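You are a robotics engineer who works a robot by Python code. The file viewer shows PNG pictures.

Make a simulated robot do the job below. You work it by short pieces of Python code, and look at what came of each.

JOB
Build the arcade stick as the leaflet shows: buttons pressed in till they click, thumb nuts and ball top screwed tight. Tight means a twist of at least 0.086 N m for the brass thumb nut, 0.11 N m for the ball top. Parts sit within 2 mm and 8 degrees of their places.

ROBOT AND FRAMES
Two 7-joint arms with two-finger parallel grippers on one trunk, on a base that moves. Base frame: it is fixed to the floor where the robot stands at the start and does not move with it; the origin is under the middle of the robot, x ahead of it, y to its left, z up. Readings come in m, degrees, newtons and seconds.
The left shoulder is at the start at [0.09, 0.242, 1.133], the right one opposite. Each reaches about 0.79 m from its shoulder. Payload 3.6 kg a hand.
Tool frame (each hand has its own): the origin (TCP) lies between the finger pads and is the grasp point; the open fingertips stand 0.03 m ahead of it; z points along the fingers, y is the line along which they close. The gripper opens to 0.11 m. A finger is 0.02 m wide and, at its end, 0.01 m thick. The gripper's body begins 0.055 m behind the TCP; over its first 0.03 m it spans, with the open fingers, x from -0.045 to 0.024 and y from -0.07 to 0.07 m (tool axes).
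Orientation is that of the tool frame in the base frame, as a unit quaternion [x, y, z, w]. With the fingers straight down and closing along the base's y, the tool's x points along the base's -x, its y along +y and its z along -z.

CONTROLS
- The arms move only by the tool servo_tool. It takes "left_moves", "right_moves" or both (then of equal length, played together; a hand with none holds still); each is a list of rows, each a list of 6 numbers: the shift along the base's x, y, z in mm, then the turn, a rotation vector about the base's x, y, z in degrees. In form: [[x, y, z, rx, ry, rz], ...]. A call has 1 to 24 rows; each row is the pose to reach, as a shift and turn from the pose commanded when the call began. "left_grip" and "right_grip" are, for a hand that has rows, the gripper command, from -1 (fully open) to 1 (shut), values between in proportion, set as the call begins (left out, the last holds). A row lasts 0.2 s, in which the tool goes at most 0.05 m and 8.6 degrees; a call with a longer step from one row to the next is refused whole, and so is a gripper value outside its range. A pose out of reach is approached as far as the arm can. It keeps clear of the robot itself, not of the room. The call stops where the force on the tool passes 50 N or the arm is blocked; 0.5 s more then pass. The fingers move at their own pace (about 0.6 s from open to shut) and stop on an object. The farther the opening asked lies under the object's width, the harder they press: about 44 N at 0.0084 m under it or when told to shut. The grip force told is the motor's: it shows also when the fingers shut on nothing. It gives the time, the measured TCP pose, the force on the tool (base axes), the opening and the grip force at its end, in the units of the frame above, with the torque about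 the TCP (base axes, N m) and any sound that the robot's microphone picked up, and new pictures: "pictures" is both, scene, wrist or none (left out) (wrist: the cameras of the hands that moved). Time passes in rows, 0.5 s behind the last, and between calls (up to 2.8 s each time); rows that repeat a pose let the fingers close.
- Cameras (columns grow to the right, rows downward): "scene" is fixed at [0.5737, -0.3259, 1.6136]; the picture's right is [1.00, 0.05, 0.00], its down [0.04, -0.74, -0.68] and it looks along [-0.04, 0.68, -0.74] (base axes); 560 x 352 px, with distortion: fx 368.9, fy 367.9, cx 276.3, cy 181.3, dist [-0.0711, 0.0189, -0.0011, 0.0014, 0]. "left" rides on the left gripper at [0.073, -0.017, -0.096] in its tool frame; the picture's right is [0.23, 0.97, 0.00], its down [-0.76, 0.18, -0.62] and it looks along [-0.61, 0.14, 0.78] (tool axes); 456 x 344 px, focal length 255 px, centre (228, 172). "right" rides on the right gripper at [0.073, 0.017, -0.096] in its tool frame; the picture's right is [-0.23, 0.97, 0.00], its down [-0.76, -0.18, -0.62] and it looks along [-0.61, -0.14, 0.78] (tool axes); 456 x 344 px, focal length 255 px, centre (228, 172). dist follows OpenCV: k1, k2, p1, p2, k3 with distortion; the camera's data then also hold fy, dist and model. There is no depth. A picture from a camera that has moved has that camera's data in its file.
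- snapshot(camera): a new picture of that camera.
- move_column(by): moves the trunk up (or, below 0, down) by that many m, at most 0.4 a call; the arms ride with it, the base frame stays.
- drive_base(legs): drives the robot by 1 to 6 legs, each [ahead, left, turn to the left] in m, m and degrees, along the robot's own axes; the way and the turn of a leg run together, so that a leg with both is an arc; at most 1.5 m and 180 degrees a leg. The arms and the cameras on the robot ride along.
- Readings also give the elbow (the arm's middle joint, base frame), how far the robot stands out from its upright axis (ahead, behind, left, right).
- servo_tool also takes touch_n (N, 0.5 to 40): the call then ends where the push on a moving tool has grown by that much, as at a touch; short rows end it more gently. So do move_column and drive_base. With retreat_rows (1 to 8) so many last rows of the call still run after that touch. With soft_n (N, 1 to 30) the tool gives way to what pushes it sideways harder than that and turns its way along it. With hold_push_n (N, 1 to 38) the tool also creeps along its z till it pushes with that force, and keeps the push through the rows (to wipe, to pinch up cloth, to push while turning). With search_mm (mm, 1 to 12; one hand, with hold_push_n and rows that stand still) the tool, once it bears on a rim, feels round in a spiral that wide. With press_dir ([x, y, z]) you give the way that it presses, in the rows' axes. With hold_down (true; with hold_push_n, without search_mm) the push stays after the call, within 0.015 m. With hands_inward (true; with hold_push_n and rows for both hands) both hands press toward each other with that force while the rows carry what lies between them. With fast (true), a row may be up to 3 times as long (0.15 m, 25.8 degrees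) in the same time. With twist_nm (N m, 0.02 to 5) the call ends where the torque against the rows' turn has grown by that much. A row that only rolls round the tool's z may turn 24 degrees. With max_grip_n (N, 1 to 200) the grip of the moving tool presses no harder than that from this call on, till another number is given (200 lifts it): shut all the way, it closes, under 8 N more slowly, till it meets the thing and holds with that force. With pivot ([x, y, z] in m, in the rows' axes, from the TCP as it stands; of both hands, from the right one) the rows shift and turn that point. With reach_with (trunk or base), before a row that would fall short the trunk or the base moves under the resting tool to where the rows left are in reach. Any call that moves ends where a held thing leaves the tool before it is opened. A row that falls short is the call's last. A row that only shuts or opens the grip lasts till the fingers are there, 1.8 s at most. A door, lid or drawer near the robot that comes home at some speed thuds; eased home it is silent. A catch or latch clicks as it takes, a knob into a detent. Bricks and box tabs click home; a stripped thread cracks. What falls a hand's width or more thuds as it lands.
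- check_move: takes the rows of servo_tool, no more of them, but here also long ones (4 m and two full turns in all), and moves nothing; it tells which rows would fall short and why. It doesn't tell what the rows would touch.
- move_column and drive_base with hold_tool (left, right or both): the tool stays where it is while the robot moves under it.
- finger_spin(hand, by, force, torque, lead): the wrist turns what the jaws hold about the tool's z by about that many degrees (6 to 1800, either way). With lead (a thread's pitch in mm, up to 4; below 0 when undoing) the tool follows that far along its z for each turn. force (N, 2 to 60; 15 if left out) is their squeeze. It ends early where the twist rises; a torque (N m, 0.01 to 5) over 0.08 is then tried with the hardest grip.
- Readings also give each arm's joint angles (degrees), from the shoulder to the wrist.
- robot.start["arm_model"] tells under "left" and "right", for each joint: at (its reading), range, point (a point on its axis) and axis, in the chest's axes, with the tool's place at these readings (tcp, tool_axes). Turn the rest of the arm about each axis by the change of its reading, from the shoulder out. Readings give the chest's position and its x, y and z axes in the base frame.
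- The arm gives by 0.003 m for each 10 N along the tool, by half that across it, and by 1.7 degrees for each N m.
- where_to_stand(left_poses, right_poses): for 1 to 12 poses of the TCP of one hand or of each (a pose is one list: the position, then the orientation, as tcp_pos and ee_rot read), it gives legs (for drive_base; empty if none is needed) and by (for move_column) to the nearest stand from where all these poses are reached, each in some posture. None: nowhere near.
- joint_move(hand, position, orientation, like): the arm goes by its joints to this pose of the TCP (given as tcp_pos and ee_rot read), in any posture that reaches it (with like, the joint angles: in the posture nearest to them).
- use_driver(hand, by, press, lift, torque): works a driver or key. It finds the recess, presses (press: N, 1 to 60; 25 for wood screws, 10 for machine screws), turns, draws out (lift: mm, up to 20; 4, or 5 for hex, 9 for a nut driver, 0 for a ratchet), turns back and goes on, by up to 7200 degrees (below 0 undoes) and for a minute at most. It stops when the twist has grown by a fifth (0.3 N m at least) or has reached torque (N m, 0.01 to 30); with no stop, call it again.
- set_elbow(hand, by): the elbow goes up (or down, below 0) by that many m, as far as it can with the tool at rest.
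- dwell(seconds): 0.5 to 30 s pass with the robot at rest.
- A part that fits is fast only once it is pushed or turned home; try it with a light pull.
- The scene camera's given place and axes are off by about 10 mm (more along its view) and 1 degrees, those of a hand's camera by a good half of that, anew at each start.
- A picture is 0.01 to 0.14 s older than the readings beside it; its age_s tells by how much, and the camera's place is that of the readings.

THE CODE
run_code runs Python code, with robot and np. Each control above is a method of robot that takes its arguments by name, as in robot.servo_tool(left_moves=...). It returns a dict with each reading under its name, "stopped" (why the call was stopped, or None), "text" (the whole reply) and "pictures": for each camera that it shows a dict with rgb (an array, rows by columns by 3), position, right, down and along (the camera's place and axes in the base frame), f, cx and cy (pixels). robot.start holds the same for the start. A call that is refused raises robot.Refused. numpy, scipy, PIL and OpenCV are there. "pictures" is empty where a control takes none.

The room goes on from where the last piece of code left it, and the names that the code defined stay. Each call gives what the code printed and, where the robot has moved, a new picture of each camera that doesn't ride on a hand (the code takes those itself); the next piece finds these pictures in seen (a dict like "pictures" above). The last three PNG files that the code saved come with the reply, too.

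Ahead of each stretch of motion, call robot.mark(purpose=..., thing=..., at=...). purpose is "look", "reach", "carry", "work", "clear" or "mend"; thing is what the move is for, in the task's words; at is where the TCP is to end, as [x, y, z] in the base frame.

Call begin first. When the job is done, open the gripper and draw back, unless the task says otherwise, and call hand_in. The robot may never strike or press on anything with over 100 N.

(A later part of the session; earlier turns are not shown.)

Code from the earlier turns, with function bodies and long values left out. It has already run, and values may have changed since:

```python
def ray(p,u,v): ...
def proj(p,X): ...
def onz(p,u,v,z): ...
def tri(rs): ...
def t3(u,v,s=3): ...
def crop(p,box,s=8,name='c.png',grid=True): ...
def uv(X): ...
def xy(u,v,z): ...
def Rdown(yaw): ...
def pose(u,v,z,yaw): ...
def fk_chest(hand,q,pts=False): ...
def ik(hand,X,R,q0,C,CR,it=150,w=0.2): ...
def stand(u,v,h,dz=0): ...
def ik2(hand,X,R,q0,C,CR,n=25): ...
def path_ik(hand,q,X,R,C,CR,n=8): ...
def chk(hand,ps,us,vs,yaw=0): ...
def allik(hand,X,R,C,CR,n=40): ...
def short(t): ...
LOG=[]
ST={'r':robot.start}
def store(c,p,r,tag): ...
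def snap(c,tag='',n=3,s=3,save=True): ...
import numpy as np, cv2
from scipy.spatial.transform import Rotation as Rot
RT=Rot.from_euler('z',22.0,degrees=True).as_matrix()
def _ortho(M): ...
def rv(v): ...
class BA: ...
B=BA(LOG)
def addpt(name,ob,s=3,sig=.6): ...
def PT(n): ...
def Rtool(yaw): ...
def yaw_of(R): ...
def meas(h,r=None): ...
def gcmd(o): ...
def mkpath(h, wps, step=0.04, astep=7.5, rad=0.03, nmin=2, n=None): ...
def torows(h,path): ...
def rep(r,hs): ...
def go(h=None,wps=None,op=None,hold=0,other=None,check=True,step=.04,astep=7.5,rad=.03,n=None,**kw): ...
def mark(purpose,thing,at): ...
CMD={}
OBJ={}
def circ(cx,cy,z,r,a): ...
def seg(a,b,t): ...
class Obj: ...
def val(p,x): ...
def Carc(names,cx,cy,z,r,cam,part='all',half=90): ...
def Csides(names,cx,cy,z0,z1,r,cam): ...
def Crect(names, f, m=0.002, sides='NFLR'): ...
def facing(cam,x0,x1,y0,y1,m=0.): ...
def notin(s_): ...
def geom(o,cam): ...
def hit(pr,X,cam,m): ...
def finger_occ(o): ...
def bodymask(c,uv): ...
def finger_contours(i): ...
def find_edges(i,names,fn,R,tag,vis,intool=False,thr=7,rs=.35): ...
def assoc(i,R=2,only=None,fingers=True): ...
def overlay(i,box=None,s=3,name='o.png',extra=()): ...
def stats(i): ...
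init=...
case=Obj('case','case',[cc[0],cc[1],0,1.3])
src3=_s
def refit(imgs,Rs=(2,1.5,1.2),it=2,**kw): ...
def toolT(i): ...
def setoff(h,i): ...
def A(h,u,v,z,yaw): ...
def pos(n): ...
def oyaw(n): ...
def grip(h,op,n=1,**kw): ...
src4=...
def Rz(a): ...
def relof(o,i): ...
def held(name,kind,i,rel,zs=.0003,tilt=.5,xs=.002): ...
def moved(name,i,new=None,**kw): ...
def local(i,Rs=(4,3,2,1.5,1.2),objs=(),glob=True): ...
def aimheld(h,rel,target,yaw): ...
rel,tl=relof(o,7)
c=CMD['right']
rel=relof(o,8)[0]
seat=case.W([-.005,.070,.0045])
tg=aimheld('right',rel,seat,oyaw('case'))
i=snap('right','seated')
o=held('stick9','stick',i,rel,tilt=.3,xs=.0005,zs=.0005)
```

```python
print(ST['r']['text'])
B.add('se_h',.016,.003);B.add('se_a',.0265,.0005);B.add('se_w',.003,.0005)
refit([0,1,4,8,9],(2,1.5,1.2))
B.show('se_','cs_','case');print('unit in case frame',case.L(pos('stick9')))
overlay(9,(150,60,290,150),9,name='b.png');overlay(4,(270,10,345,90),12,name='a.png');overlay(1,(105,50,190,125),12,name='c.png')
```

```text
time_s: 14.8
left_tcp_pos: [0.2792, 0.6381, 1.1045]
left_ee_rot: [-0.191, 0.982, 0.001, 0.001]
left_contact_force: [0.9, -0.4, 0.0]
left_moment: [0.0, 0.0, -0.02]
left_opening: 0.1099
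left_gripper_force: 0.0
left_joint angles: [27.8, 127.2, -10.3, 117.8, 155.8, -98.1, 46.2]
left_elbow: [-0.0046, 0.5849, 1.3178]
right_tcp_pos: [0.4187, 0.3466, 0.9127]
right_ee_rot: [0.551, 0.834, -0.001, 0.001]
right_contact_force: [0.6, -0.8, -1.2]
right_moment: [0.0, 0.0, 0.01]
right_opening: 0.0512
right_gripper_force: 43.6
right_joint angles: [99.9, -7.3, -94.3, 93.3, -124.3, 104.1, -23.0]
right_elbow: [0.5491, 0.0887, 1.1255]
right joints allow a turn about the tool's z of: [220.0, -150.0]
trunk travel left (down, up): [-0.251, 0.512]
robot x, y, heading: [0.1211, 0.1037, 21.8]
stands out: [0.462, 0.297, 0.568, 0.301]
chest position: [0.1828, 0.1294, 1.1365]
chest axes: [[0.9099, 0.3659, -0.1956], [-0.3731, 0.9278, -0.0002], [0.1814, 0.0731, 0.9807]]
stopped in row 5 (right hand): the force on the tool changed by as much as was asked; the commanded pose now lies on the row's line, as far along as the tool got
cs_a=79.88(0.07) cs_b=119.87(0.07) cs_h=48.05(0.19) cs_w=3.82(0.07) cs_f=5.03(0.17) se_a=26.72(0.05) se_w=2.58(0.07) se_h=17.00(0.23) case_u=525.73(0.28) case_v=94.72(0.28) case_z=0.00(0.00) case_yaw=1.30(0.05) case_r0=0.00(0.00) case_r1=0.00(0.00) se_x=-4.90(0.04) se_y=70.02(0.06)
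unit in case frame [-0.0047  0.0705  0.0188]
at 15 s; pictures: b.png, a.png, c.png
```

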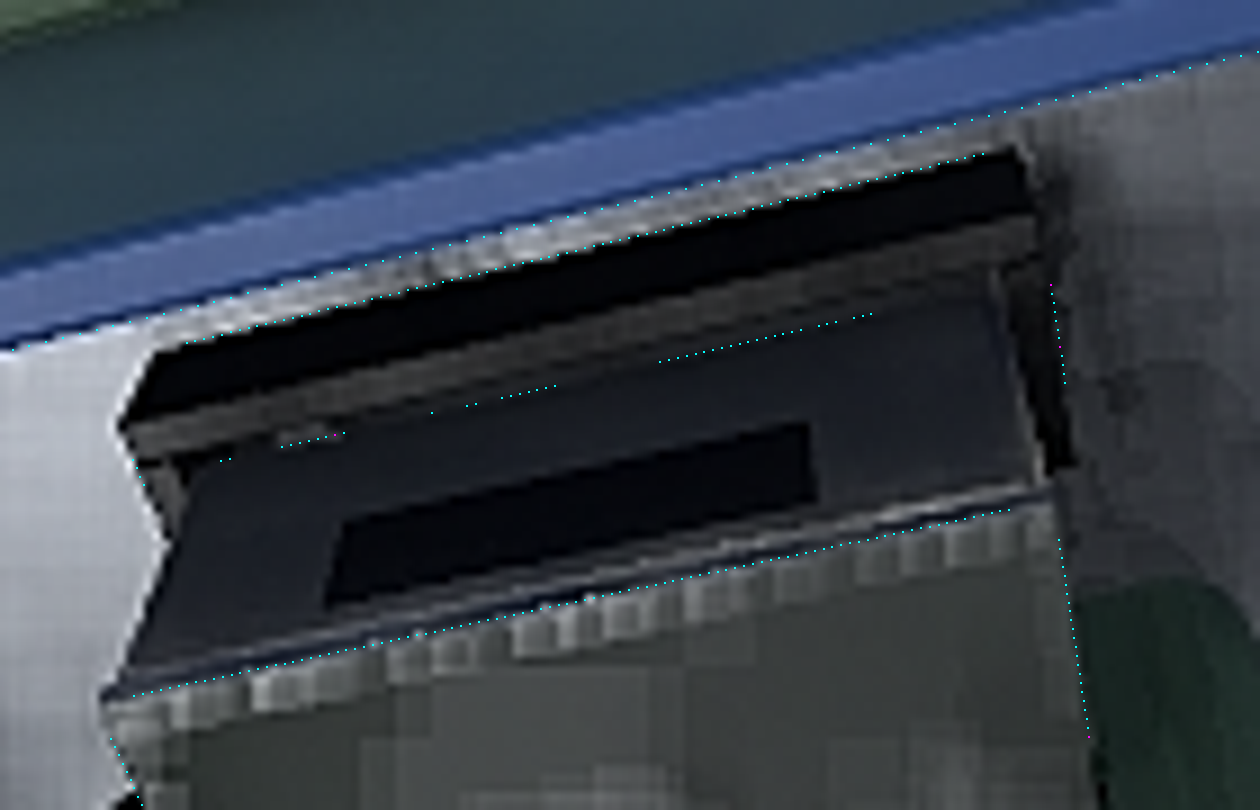

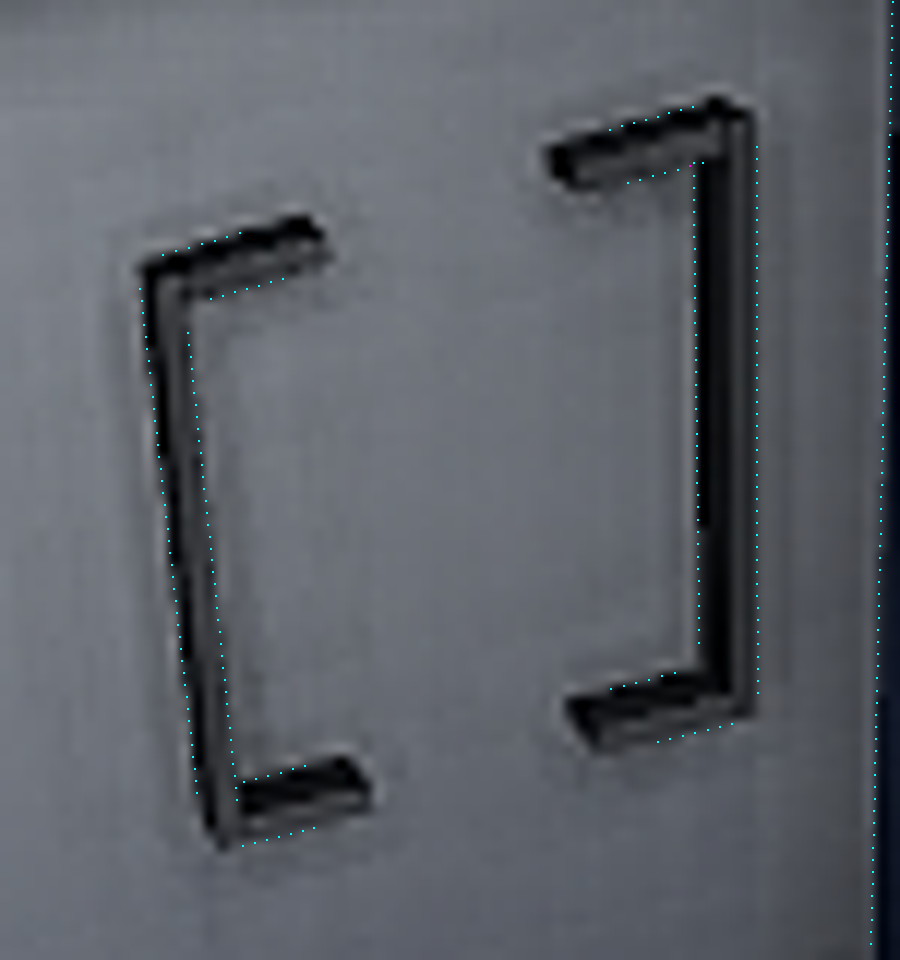

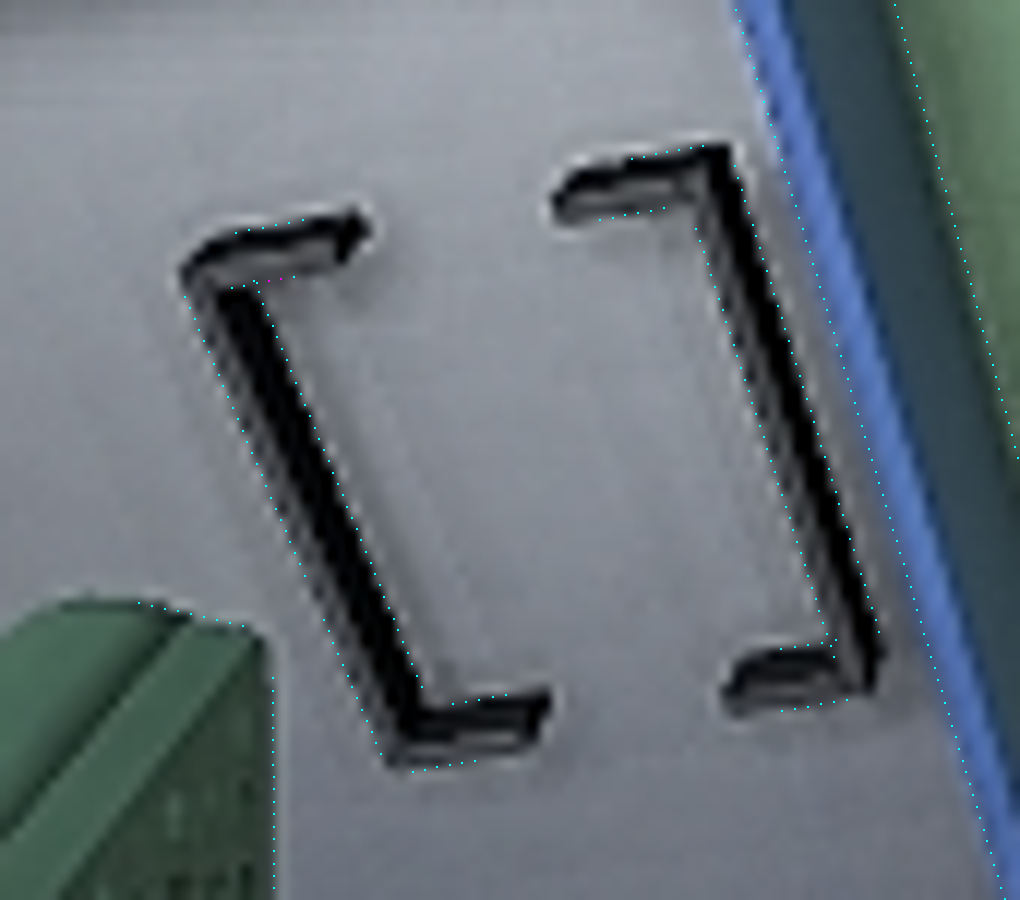

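```python
setoff('right',9);rel=relof(OBJ['stick9'],9)[0]
seat=case.W([-.005,.0699,.005]);tg=aimheld('right',rel,seat,oyaw('case'));print(tg,tg-CMD['right'])
go('right',[tg+[0,0,.0135,0],tg+[0,0,-.002,0]],step=.003,rad=.0005,touch_n=8)
i=snap('right','seated')
o=held('stick10','stick',i,rel,tilt=.3,xs=.0005,zs=.0005)
local(i,objs=['stick10']);print(relof(o,i));setoff('right',i)
print('unit in case frame',case.L(o.T()[0]),oyaw('stick10')-oyaw('case'))
```

```text
tool [  0.5193   0.1651   0.9125 -88.9689] off [ 0.0012  0.0005 -0.0002 -0.0656]
[  0.5178   0.1639   0.8989 -88.8072] [-0.0002 -0.0006 -0.0138  0.0961]
right: meas [0.5197 0.1645 0.9006] yaw -88.6 tilt [0.1 0.2] cmd [  0.5197   0.1645   0.9006 -88.5859] F [ 0.7  0.6 -1. ] M [ 0.01  0.01 -0.01] open 0.0512 gf 44.6 q [  99   -7  -95   94 -125  103  -23]
 t 16.9 stopped: stopped in row 8 (right hand): the force on the tool changed by as much as was asked; the commanded pose now lies on the row's line, as far along as the tool got | right joints allow a turn about the tool's z of: [210.0, -150.0] | stopped in row 8 (right hand): the force on the tool changed by as much as was asked; the commanded pose now lies on the row's line, as far along as the tool got
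pic 10 right seated
10 {'case': (613, 0.13), 'panel': (97, 0.08), 'stick10': (409, 0.19)}
i10_t0=-0.01(0.28) i10_r0=-0.03(0.05) i10_t1=-0.76(0.27) i10_r1=0.03(0.05) i10_t2=0.10(0.28) i10_r2=0.00(0.05) stick10_u=519.18(0.29) stick10_v=164.01(0.30) stick10_z=860.23(0.35) stick10_yaw=1.47(0.14) stick10_r0=-0.23(0.14) stick10_r1=-0.05(0.11)
(array([ 0.0006, -0.    , -0.0403, 90.0715]), array([-0.4145,  0.0817]))
tool [  0.5191   0.1644   0.9005 -88.5995] off [-0.0006 -0.0001 -0.0001 -0.0136]
unit in case frame [-0.005   0.0693  0.0064] 0.1832404009793993
at 17 s; pictures: scene, right_10.png
```

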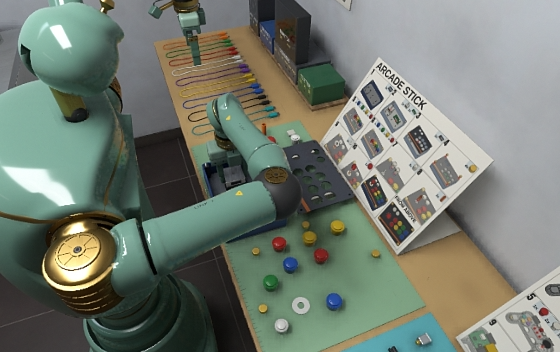

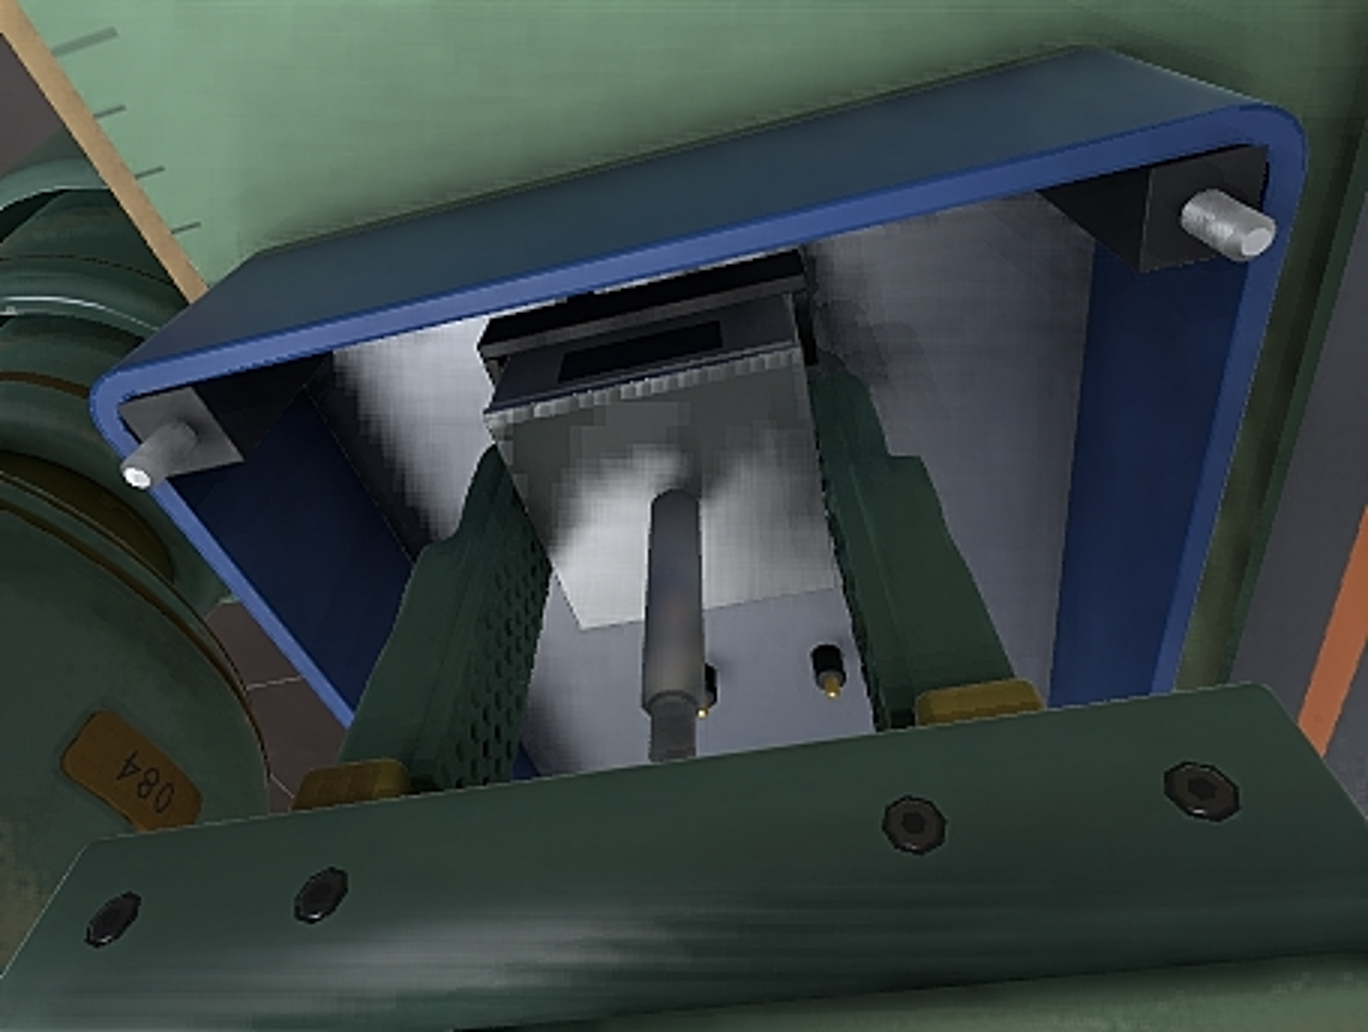

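```python
mark('work','stick unit',CMD['right'])
def push(h,f,n=4,**kw):
    r=robot.servo_tool(**{h+'_moves':[[0.]*6]*n},hold_push_n=f,**kw);ST['r']=r
    q,y,_=meas(h,r);CMD[h]=np.r_[q,CMD[h][3]+(y-CMD[h][3]+180)%360-180];rep(r,[h]);return r
push('right',12,4)
i=snap('right','pressed')
o=held('stick11','stick',i,rel,tilt=.3,xs=.0005,zs=.0005)
local(i,objs=['stick11']);print(relof(o,i));setoff('right',i)
print('unit in case frame',case.L(o.T()[0]),oyaw('stick11')-oyaw('case'))
```

```text
right: meas [0.5192 0.1645 0.9005] yaw -88.6 tilt [0.1 0.2] cmd [  0.5192   0.1645   0.9005 -88.5859] F [-0.3 -0.1 10.7] M [-0.08  0.04  0.  ] open 0.0512 gf 44.6 q [  99   -7  -95   94 -125  102  -23]
 t 17.9 stopped: None | right joints allow a turn about the tool's z of: [210.0, -150.0]
pic 11 right pressed
11 {'case': (616, 0.12), 'panel': (96, 0.11), 'stick11': (409, 0.16)}
i11_t0=-0.08(0.27) i11_r0=-0.00(0.05) i11_t1=-0.67(0.26) i11_r1=-0.02(0.05) i11_t2=0.09(0.26) i11_r2=0.02(0.04) stick11_u=518.71(0.28) stick11_v=164.05(0.29) stick11_z=860.22(0.33) stick11_yaw=1.52(0.14) stick11_r0=-0.20(0.13) stick11_r1=-0.11(0.11)
(array([ 0.0006, -0.    , -0.0402, 90.0966]), array([-0.4299,  0.0949]))
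tool [  0.5186   0.1645   0.9004 -88.575 ] off [-0.0006 -0.     -0.0001  0.0109]
unit in case frame [-0.0055  0.0693  0.0063] 0.23749952991071455
at 18 s; pictures: scene, right_11.png
```

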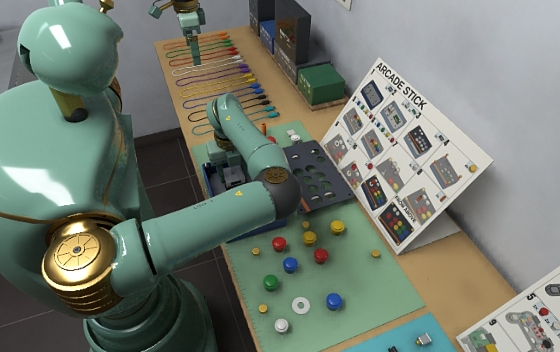

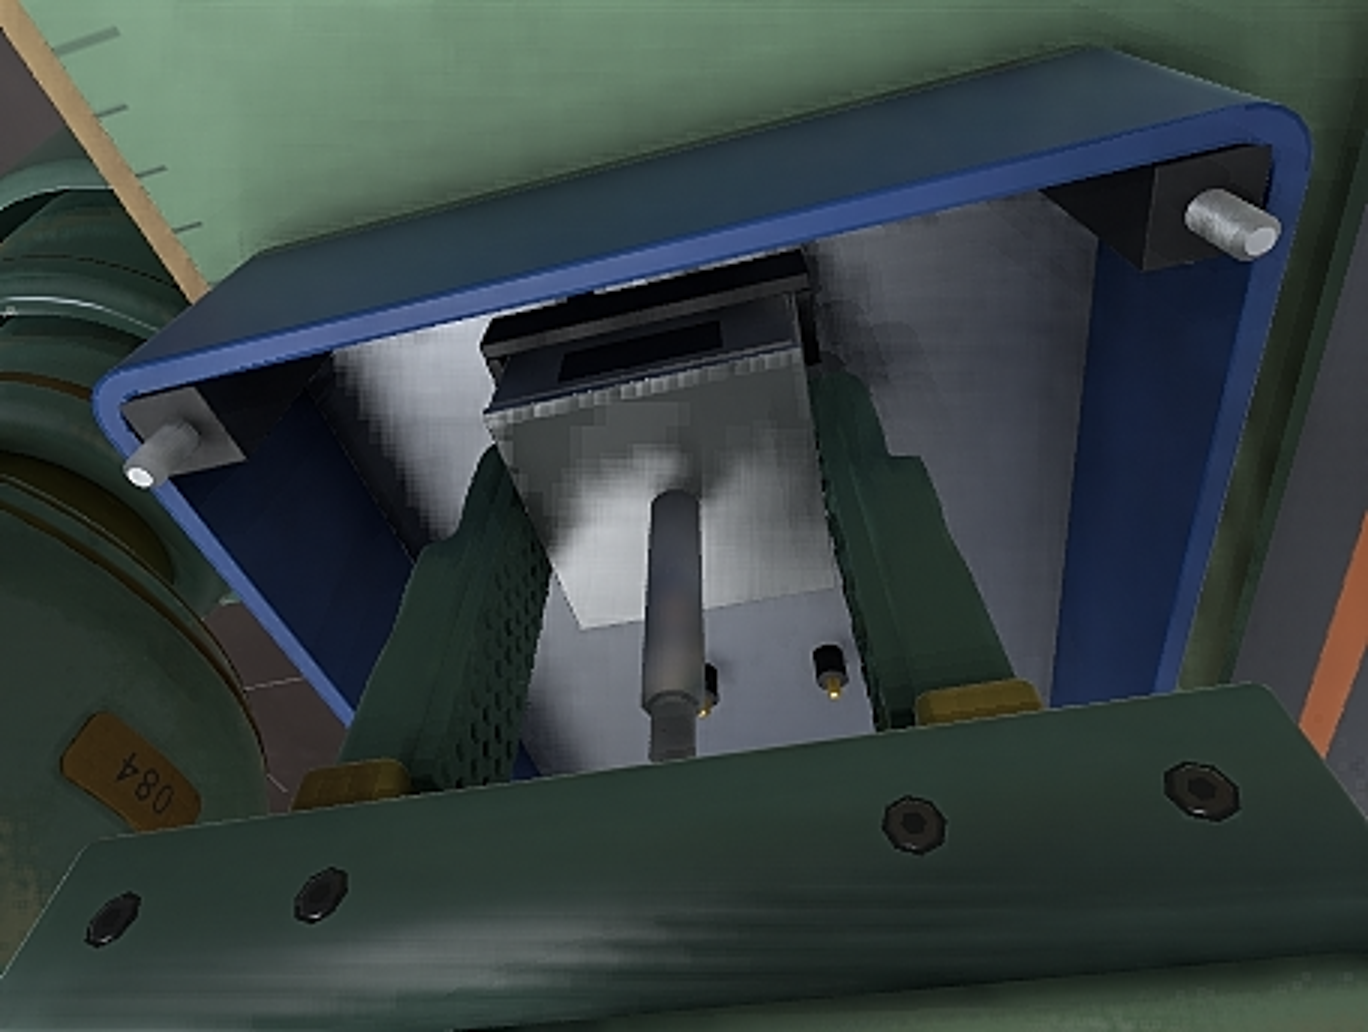

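```python
mark('clear','stick unit',(.775,-.166,.96))
grip('right',.066)
c=CMD['right'].copy();nD=pos('nutD')
go('right',[(c[0],c[1],1.0,c[3]),(nD[0]-.01,nD[1]+.01,1.0,-70),(nD[0],nD[1],.96,-70)],rad=.05)
q=case.W([-.005,.070,0]);st=Obj('stickS','stick',[q[0],q[1],.8603,oyaw('case')],onmat=False,sig=(.001,.001,.001,.01));st.first=len(LOG)
def chest(r=None):
    r=r or ST['r'];return np.array(r['chest position']),_ortho(np.array(r['chest axes']).T)
C,CR=chest();b=pos('pcb');yl=oyaw('pcb')-90
tgt=np.array([b[0],b[1],.985,yl])
qb,e=ik2('left',RT@tgt[:3],RT@Rtool(yl).as_matrix(),[105,57,-92,122,125,-108,10],C,CR);print(qb,e)
qa=np.array(ST['r']['left_joint angles'])
for s in np.linspace(0,1,7):
    x,r_=fk_chest('left',qa+(qb-qa)*s);print(uv(CR@x+C),(CR@r_)[:,2])
snap('right','over nutD')
```

```text
right: meas [0.52   0.1649 0.9002] yaw -88.6 tilt [0.1 0.2] cmd [  0.5192   0.1645   0.9005 -88.5859] F [-0.7  0.4  0.2] M [ 0.02  0.05 -0.01] open 0.0656 gf 0.0 q [  99   -7  -95   93 -125  102  -23]
 t 19.0 stopped: None | right joints allow a turn about the tool's z of: [210.0, -150.0]
right: meas [ 0.7742 -0.1662  0.9564] yaw -69.8 tilt [-0.  -0.2] cmd [  0.7754  -0.1658   0.96   -70.    ] F [-0.2 -0.  -0.3] M [-0.03 -0.01  0.02] open 0.0656 gf 0.0 q [ 110   28 -104   65 -110  102 -106]
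 t 23.2 stopped: None | right joints allow a turn about the tool's z of: [300.0, -60.0]
[ 112.0433   56.709   -94.7582  119.4965  133.0161 -110.5845    9.9506] 8.700614079850279e-07
[0.4966 0.4859 1.105 ] [ 0.0016 -0.     -1.    ]
[0.4896 0.4984 1.0636] [ 0.0848 -0.1288 -0.988 ]
[0.5014 0.4787 1.0207] [ 0.1263 -0.245  -0.9612]
[0.5252 0.4353 0.9901] [ 0.1163 -0.3171 -0.9412]
[0.5508 0.3811 0.976 ] [ 0.0684 -0.3129 -0.9473]
[0.5721 0.3302 0.9756] [ 0.0171 -0.2084 -0.9779]
[0.5896 0.2943 0.985 ] [ 0.  0. -1.]
pic 12 right over nutD
at 23 s; pictures: scene, right_12.png
```

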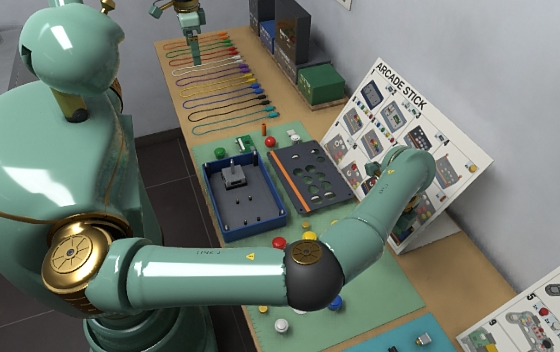

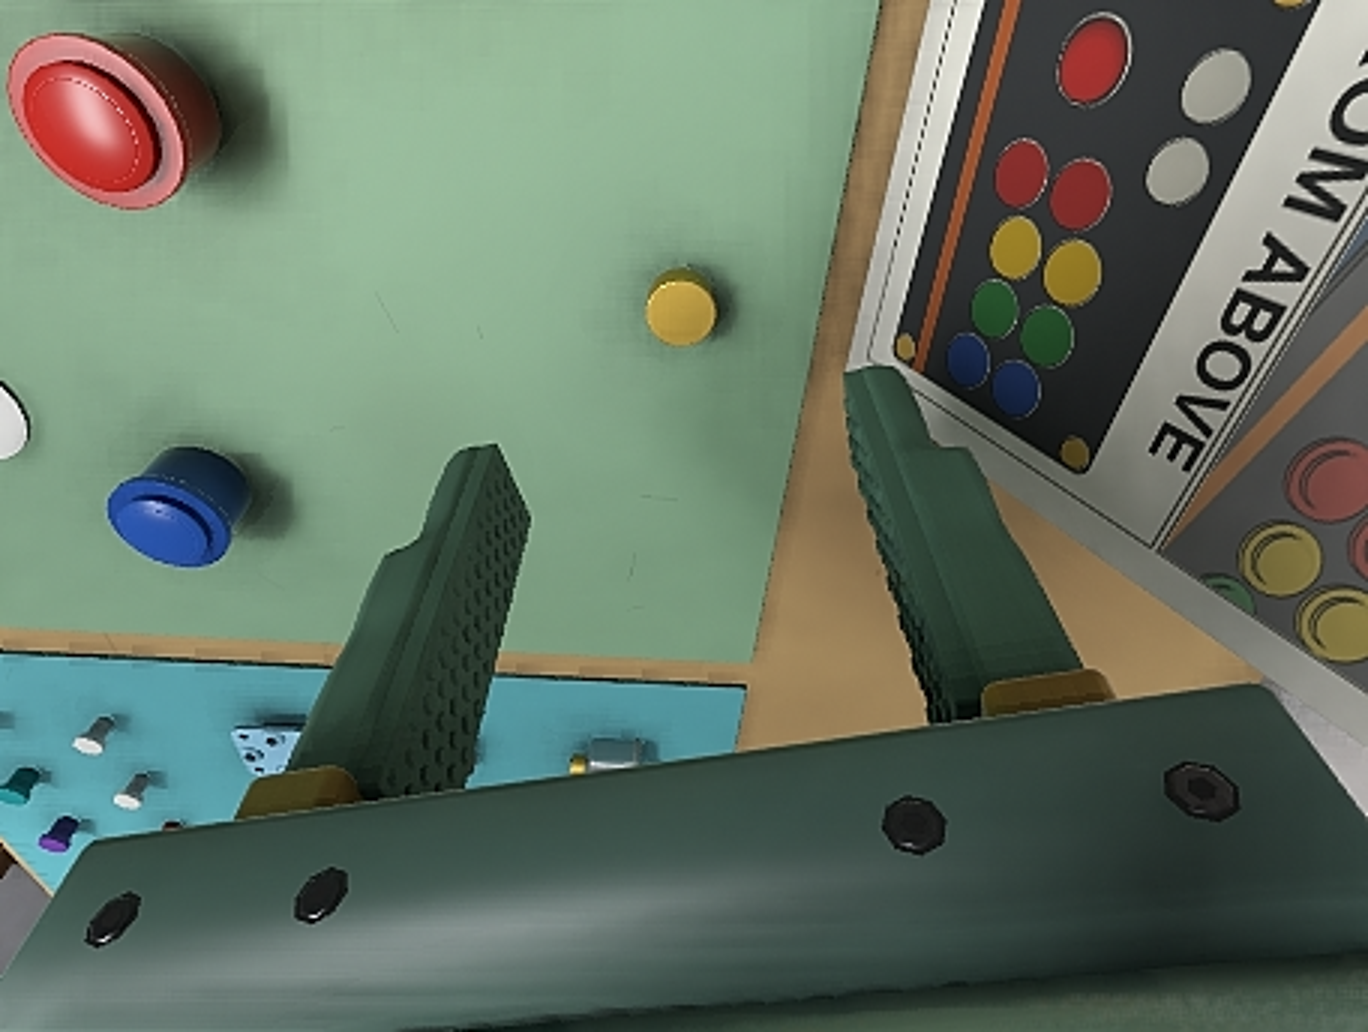

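```python
mark('reach','circuit board',(b[0],b[1],.888))
tgt=np.array([b[0],b[1],1.01,yl])
qb,e=ik2('left',RT@tgt[:3],RT@Rtool(yl).as_matrix(),qb,C,CR)
r=robot.joint_move(hand='left',position=[float(x) for x in RT@tgt[:3]],orientation=[float(x) for x in (Rot.from_matrix(RT)*Rtool(yl)).as_quat()],like=[float(x) for x in qb]);ST['r']=r
CMD['left']=tgt.copy();rep(r,['left'])
i1=snap('left','over pcb high')
go('left',[(b[0],b[1],.935,yl)],op=.062,step=.03)
i2=snap('left','over pcb')
```

```text
left: meas [0.5896 0.2941 1.0091] yaw -88.3 tilt [-0.3  0.2] cmd [  0.5896   0.2943   1.01   -88.5847] F [0.4 0.6 0.4] M [ 0.02 -0.01  0.01] open 0.1099 gf 0.1 q [ 118   56  -97  118  138 -112   10]
 t 26.5 stopped: None | 
pic 13 left over pcb high
left: meas [0.5915 0.296  0.934 ] yaw -88.5 tilt [ 0.2 -0. ] cmd [  0.5896   0.2943   0.935  -88.5847] F [-0.6  0.1 -0.2] M [-0.04 -0.04  0.03] open 0.0616 gf 0.1 q [ 106   57  -97  120  123 -104    7]
 t 28.1 stopped: None | left joints allow a turn about the tool's z of: [210.0, -180.0]
pic 14 left over pcb
at 28 s; pictures: scene, left_13.png, left_14.png
```

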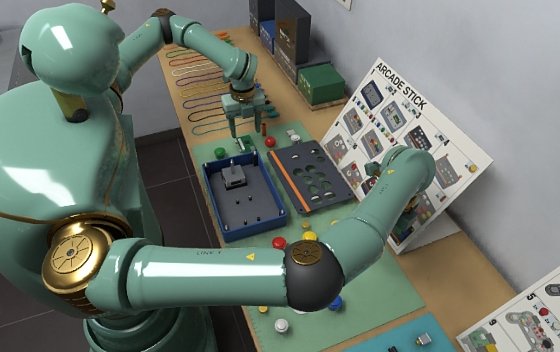

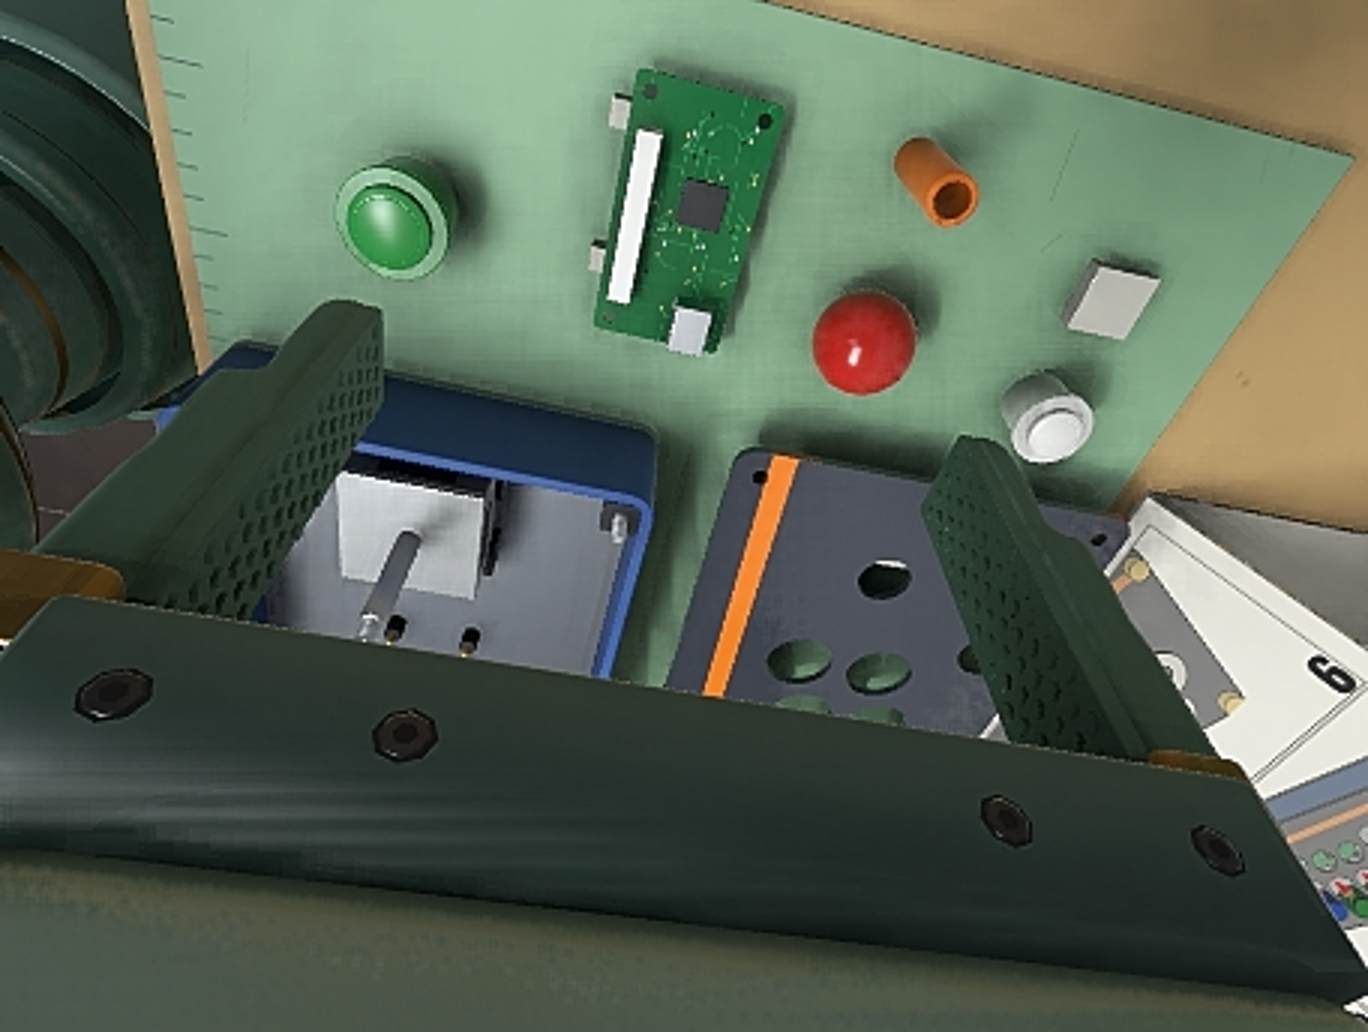

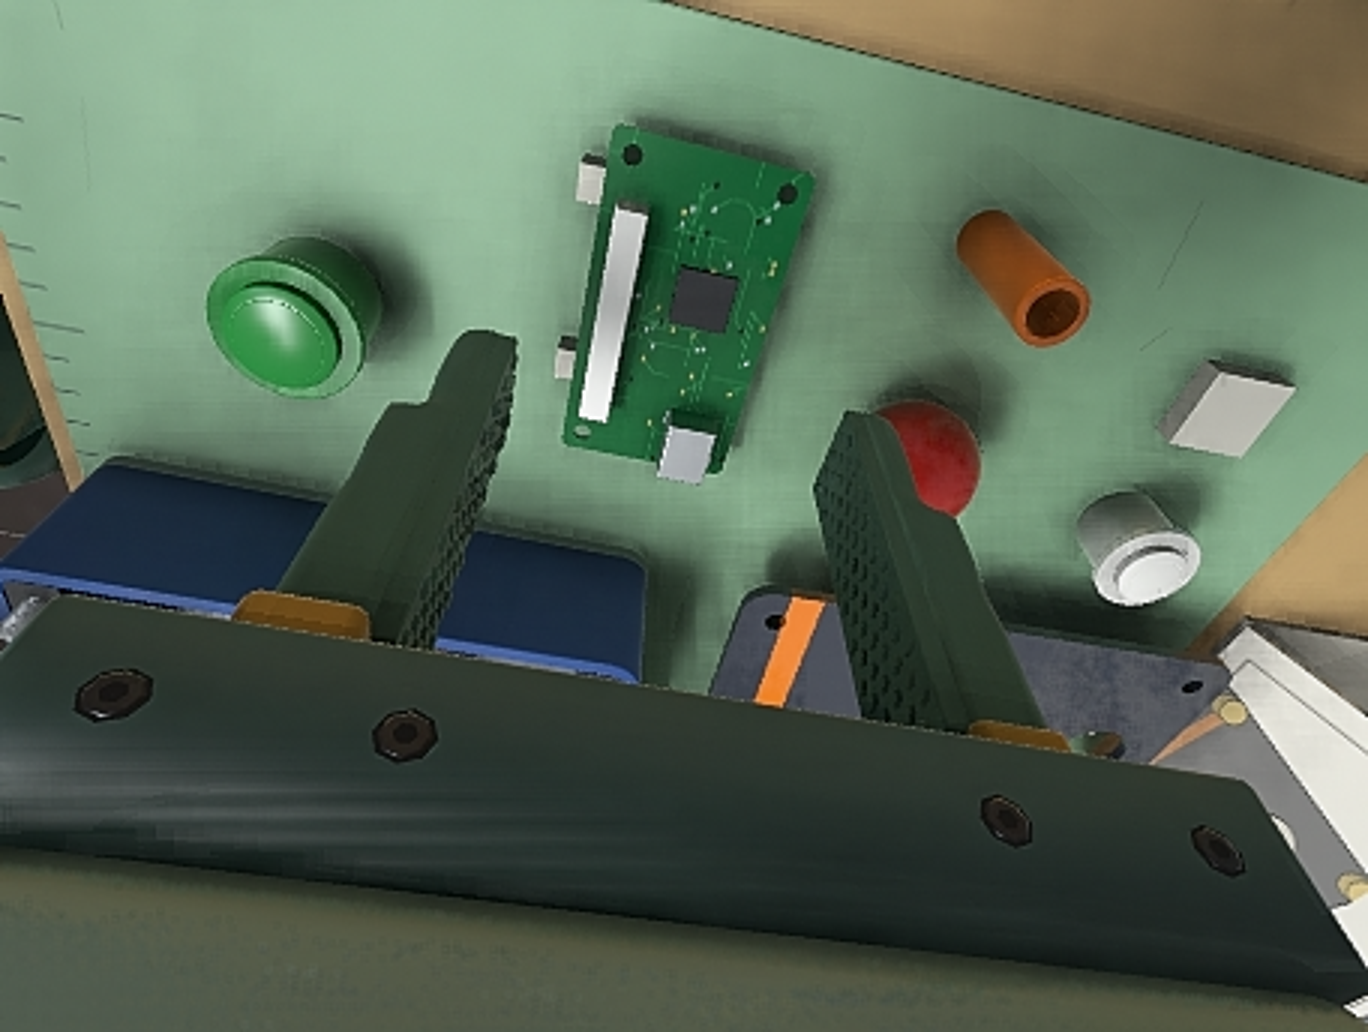

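```python
# visible bottom edges lie a little above the mat (chamfers): give them their own height
_s=src3.replace("C.append(Carc([rb],0,0,0,rb,cam,'near',80))","C.append(Carc([rb,'bt_z'],0,0,'bt_z',rb,cam,'near',80))").replace("Carc(['nt_r'],0,0,0,'nt_r',cam,'near',85)","Carc(['nt_r','nt_z'],0,0,'nt_z','nt_r',cam,'near',85)").replace("Carc(['sl_r'],0,0,0,'sl_r',cam,'near',80)","Carc(['sl_r','sl_z'],0,0,'sl_z','sl_r',cam,'near',80)")
_s=_s.replace("C+=Crect(nm,lambda p:(-p['sk_a'],p['sk_a'],-p['sk_b'],p['sk_b'],0),","C+=Crect(nm+['sk_z'],lambda p:(-p['sk_a'],p['sk_a'],-p['sk_b'],p['sk_b'],p['sk_z']),").replace("C=Crect(nm,out(0),.012","C=Crect(nm+['cs_z'],out('cs_z'),.012")
_s=_s.replace("C+=Crect(['pn_s0','pn_s1'],lambda p:(p['pn_s0'],p['pn_s1'],-b,b,0.0002),.005,'NF')","C+=Crect(['pn_s0','pn_s1','pn_sz'],lambda p:(p['pn_s0'],p['pn_s1'],-b,b,p['pn_sz']),.005,'NF')")
_s=_s.replace("C+=[Carc(['sk_r2','sk_h2'],0,0,'sk_h2','sk_r2',cam,'far',80)]","C+=Csides(['sk_r2'],0,0,p['sk_h1']+.001,p['sk_h2']-.002,'sk_r2',cam)")
_s=_s.replace("if not getattr(o,'covered',False):\n                    C+=Csides(['sd_a'","if not getattr(o,'nutted',False):\n                    C+=Csides(['sd_a'").replace("O+=[('b',c-[.006,.006,0],c+[.006,.006,h]),('c',c[0],c[1],.0025,h,p['sd_h'])]","O+=[('b',c-[.006,.006,0],c+[.006,.006,h]),('c',c[0],c[1],p['sd_r'],h,p['sd_h'])]").replace("h+.001,p['sd_h']-.002,'sd_r'","h+.005,p['sd_h']-.002,'sd_r'")
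src3=_s;exec(src3.replace("OBJ={}\n","",1))
d=.0017;B.p['zt']-=d
for k in ('bt_z','nt_z','sl_z','sk_z','cs_z'):B.add(k,d,.002)
for k in ('bt_hf','bw_hf','nt_h','sl_h','ba_h','sk_h','sk_h1','sk_h2','cs_h','cs_f','se_h','po_h','sd_h'):B.add(k,B.p[k]+d,.003)
B.add('wa_h',.002,.0002);B.add('pn_sz',0,.001);B.add('sk_r2',.003,.0005);B.add('sd_r',.003,.0005);B.add('sd_h',.063,.003);B.add('sk_h2',.083,.003)
B.extra=[e for e in B.extra if not e[0][0].startswith('stick')]
B.extra.append((['ba_h','ba_r'],lambda p:(p['ba_h']-p['ba_r']+.0002)/.0003))
for n in('stick8','stick9','stick10','stick11','stickS'):B.add(n+'_z',B.p[n+'_z']-d,.003)
# the held unit keeps one pose in the hand for pictures 7..11
for i in (8,9,10,11):
    o=OBJ[f'stick{i}']
    def f(p,o=o,i=i):
        out=[]
        for oo,ii in((o,i),(OBJ['stick7'],7)):
            t,R=B.tool(ii,p);out.append(R.T@(oo.T(p)[0]-t))
        return (out[0]-out[1])/.0002
    B.extra.append((o.n[:3]+B.camnames(i)[6:]+OBJ['stick7'].n[:2]+['zt']+B.camnames(7)[6:],f))
for i in(12,13,14):local(i,glob=False)
refit(range(15),(2,1.5,1.2))
for i in (12,13,14):stats(i)
B.show('left','right','scene');B.show(*init.keys(),'se_','po_','pn_s','bt_z','nt_z','sl_z','sk_z','cs_z');B.show('stickS','stick11','case','panel','pcb_')
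print(case.L(pos('stickS')),case.L(pos('stick11')),case.L(pos('stick9')))
overlay(13,name='a.png');overlay(14,name='b.png');overlay(14,(175,30,290,170),8,name='c.png')
```

```text
12 {'blue2': (117, 0.15), 'red2': (173, 0.19), 'nutD': (61, 0.38), 'washer': (26, 0.27), 'finger': (220, 0.23)}
i12_t0=0.73(0.14) i12_r0=0.00(0.06) i12_t1=0.08(0.15) i12_r1=0.11(0.07) i12_t2=0.12(0.18) i12_r2=-0.07(0.03)
13 {'green1': (98, 0.25), 'white1': (68, 0.15), 'ball': (107, 0.17), 'sleeve': (111, 0.34), 'case': (231, 0.25), 'panel': (358, 0.18), 'pcb': (260, 0.22), 'stickS': (206, 0.16), 'finger': (194, 0.09)}
i13_t0=-0.14(0.10) i13_r0=-0.14(0.04) i13_t1=0.66(0.09) i13_r1=-0.23(0.03) i13_t2=-1.86(0.10) i13_r2=0.06(0.02)
14 {'green1': (127, 0.17), 'white1': (102, 0.2), 'ball': (49, 0.23), 'sleeve': (162, 0.37), 'case': (76, 0.29), 'panel': (155, 0.38), 'pcb': (326, 0.26), 'finger': (186, 0.21)}
i14_t0=-0.73(0.05) i14_r0=0.10(0.05) i14_t1=-0.42(0.07) i14_r1=-0.13(0.03) i14_t2=-1.31(0.06) i14_r2=-0.04(0.02)
12 {'blue2': (117, 0.12), 'red2': (170, 0.17), 'nutD': (63, 0.16), 'washer': (26, 0.13), 'finger': (221, 0.21)}
13 {'green1': (97, 0.35), 'white1': (70, 0.09), 'ball': (107, 0.16), 'sleeve': (113, 0.08), 'case': (231, 0.1), 'panel': (397, 0.16), 'pcb': (263, 0.11), 'stickS': (208, 0.14), 'finger': (193, 0.1)}
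14 {'green1': (130, 0.2), 'white1': (102, 0.12), 'ball': (53, 0.19), 'sleeve': (165, 0.07), 'case': (76, 0.16), 'panel': (152, 0.12), 'pcb': (335, 0.13), 'finger': (188, 0.21)}
scene_t0=1.04(1.12) scene_r0=-0.34(0.07) scene_t1=-0.61(0.75) scene_r1=-0.18(0.07) scene_t2=-8.08(1.17) scene_r2=-0.55(0.05) left_t0=3.36(0.15) left_r0=0.08(0.05) left_t1=1.27(0.11) left_r1=-0.00(0.04) left_t2=-3.35(0.16) left_r2=-0.45(0.02) right_t0=8.04(0.13) right_r0=-0.25(0.04) right_t1=3.64(0.09) right_r1=0.06(0.03) right_t2=1.18(0.16) right_r2=0.05(0.02)
zt=852.01(0.33) bt_rf=16.47(0.04) bt_hf=22.96(0.20) bt_rb=14.45(0.02) bt_rp=12.00(0.00) bw_rf=13.53(0.11) bw_hf=23.06(0.25) bw_rb=11.64(0.04) bw_rp=9.00(0.00) nt_r=8.64(0.03) nt_h=11.73(0.22) wa_ro=18.97(0.06) wa_ri=7.40(0.08) wa_h=2.05(0.17) sl_r=6.83(0.03) sl_ri=4.88(0.05) sl_h=42.21(0.24) ba_r=16.91(0.06) ba_h=16.55(0.22) sk_a=25.88(0.04) sk_b=25.81(0.04) sk_h=29.71(0.22) sk_r=4.39(0.02) sk_h1=71.81(3.00) sk_r2=0.17(0.00) sk_h2=83.00(0.00) cs_a=80.03(0.07) cs_b=119.96(0.06) cs_h=49.85(0.22) cs_w=4.05(0.07) cs_f=7.27(0.22) se_a=26.71(0.04) se_w=2.58(0.06) se_h=18.86(0.24) po_r=3.81(0.04) po_h=16.31(0.24) sd_a=69.05(0.06) sd_b=108.89(0.06) sd_h=63.00(0.00) sd_r=2.46(0.01) pn_a=80.01(0.07) pn_b=120.03(0.07) pn_t=0.00(0.00) h_r=14.95(0.03) h_rw=11.86(0.09) h_rs=10.75(0.08) h_rc=2.96(0.05) pc_a=21.91(0.04) pc_b=39.78(0.06) pc_t=1.70(0.19) pc_hx=16.98(0.05) pc_hy=34.92(0.05) pc_hr=2.02(0.03) f_off=0.67(0.05) f_w=9.65(0.08) f_wt=9.67(0.08) se_x=-4.94(0.03) se_y=70.02(0.05) po_xN=-16.89(0.07) po_yL=-9.93(0.07) po_xF=16.98(0.05) po_yR=-79.97(0.08) pn_s0=-63.73(0.20) pn_s1=-54.12(0.20) bt_z=1.83(0.19) nt_z=3.03(0.21) sl_z=0.46(0.29) sk_z=1.40(0.24) cs_z=3.16(0.24) pn_sz=2.15(0.24)
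case_u=525.68(0.22) case_v=94.92(0.23) case_z=0.00(0.00) case_yaw=1.28(0.04) case_r0=0.00(0.00) case_r1=0.00(0.00) panel_u=714.99(0.24) panel_v=112.60(0.25) panel_z=876.13(0.30) panel_yaw=2.90(0.04) panel_r0=0.00(0.00) panel_r1=0.00(0.00) pcb_u=589.68(0.25) pcb_v=294.06(0.24) pcb_z=861.85(0.30) pcb_yaw=1.66(0.07) pcb_r0=0.00(0.00) pcb_r1=0.00(0.00) stick11_u=518.68(0.24) stick11_v=164.03(0.27) stick11_z=858.85(0.37) stick11_yaw=1.51(0.13) stick11_r0=-0.22(0.13) stick11_r1=-0.05(0.07) stickS_u=519.28(0.26) stickS_v=164.17(0.52) stickS_z=858.63(0.62) stickS_yaw=1.35(0.27) stickS_r0=0.00(0.00) stickS_r1=0.00(0.00)
[-0.0049  0.0694  0.0066] [-0.0055  0.0692  0.0068] [-0.0048  0.0702  0.0191]
at 28 s; pictures: a.png, b.png, c.png
```

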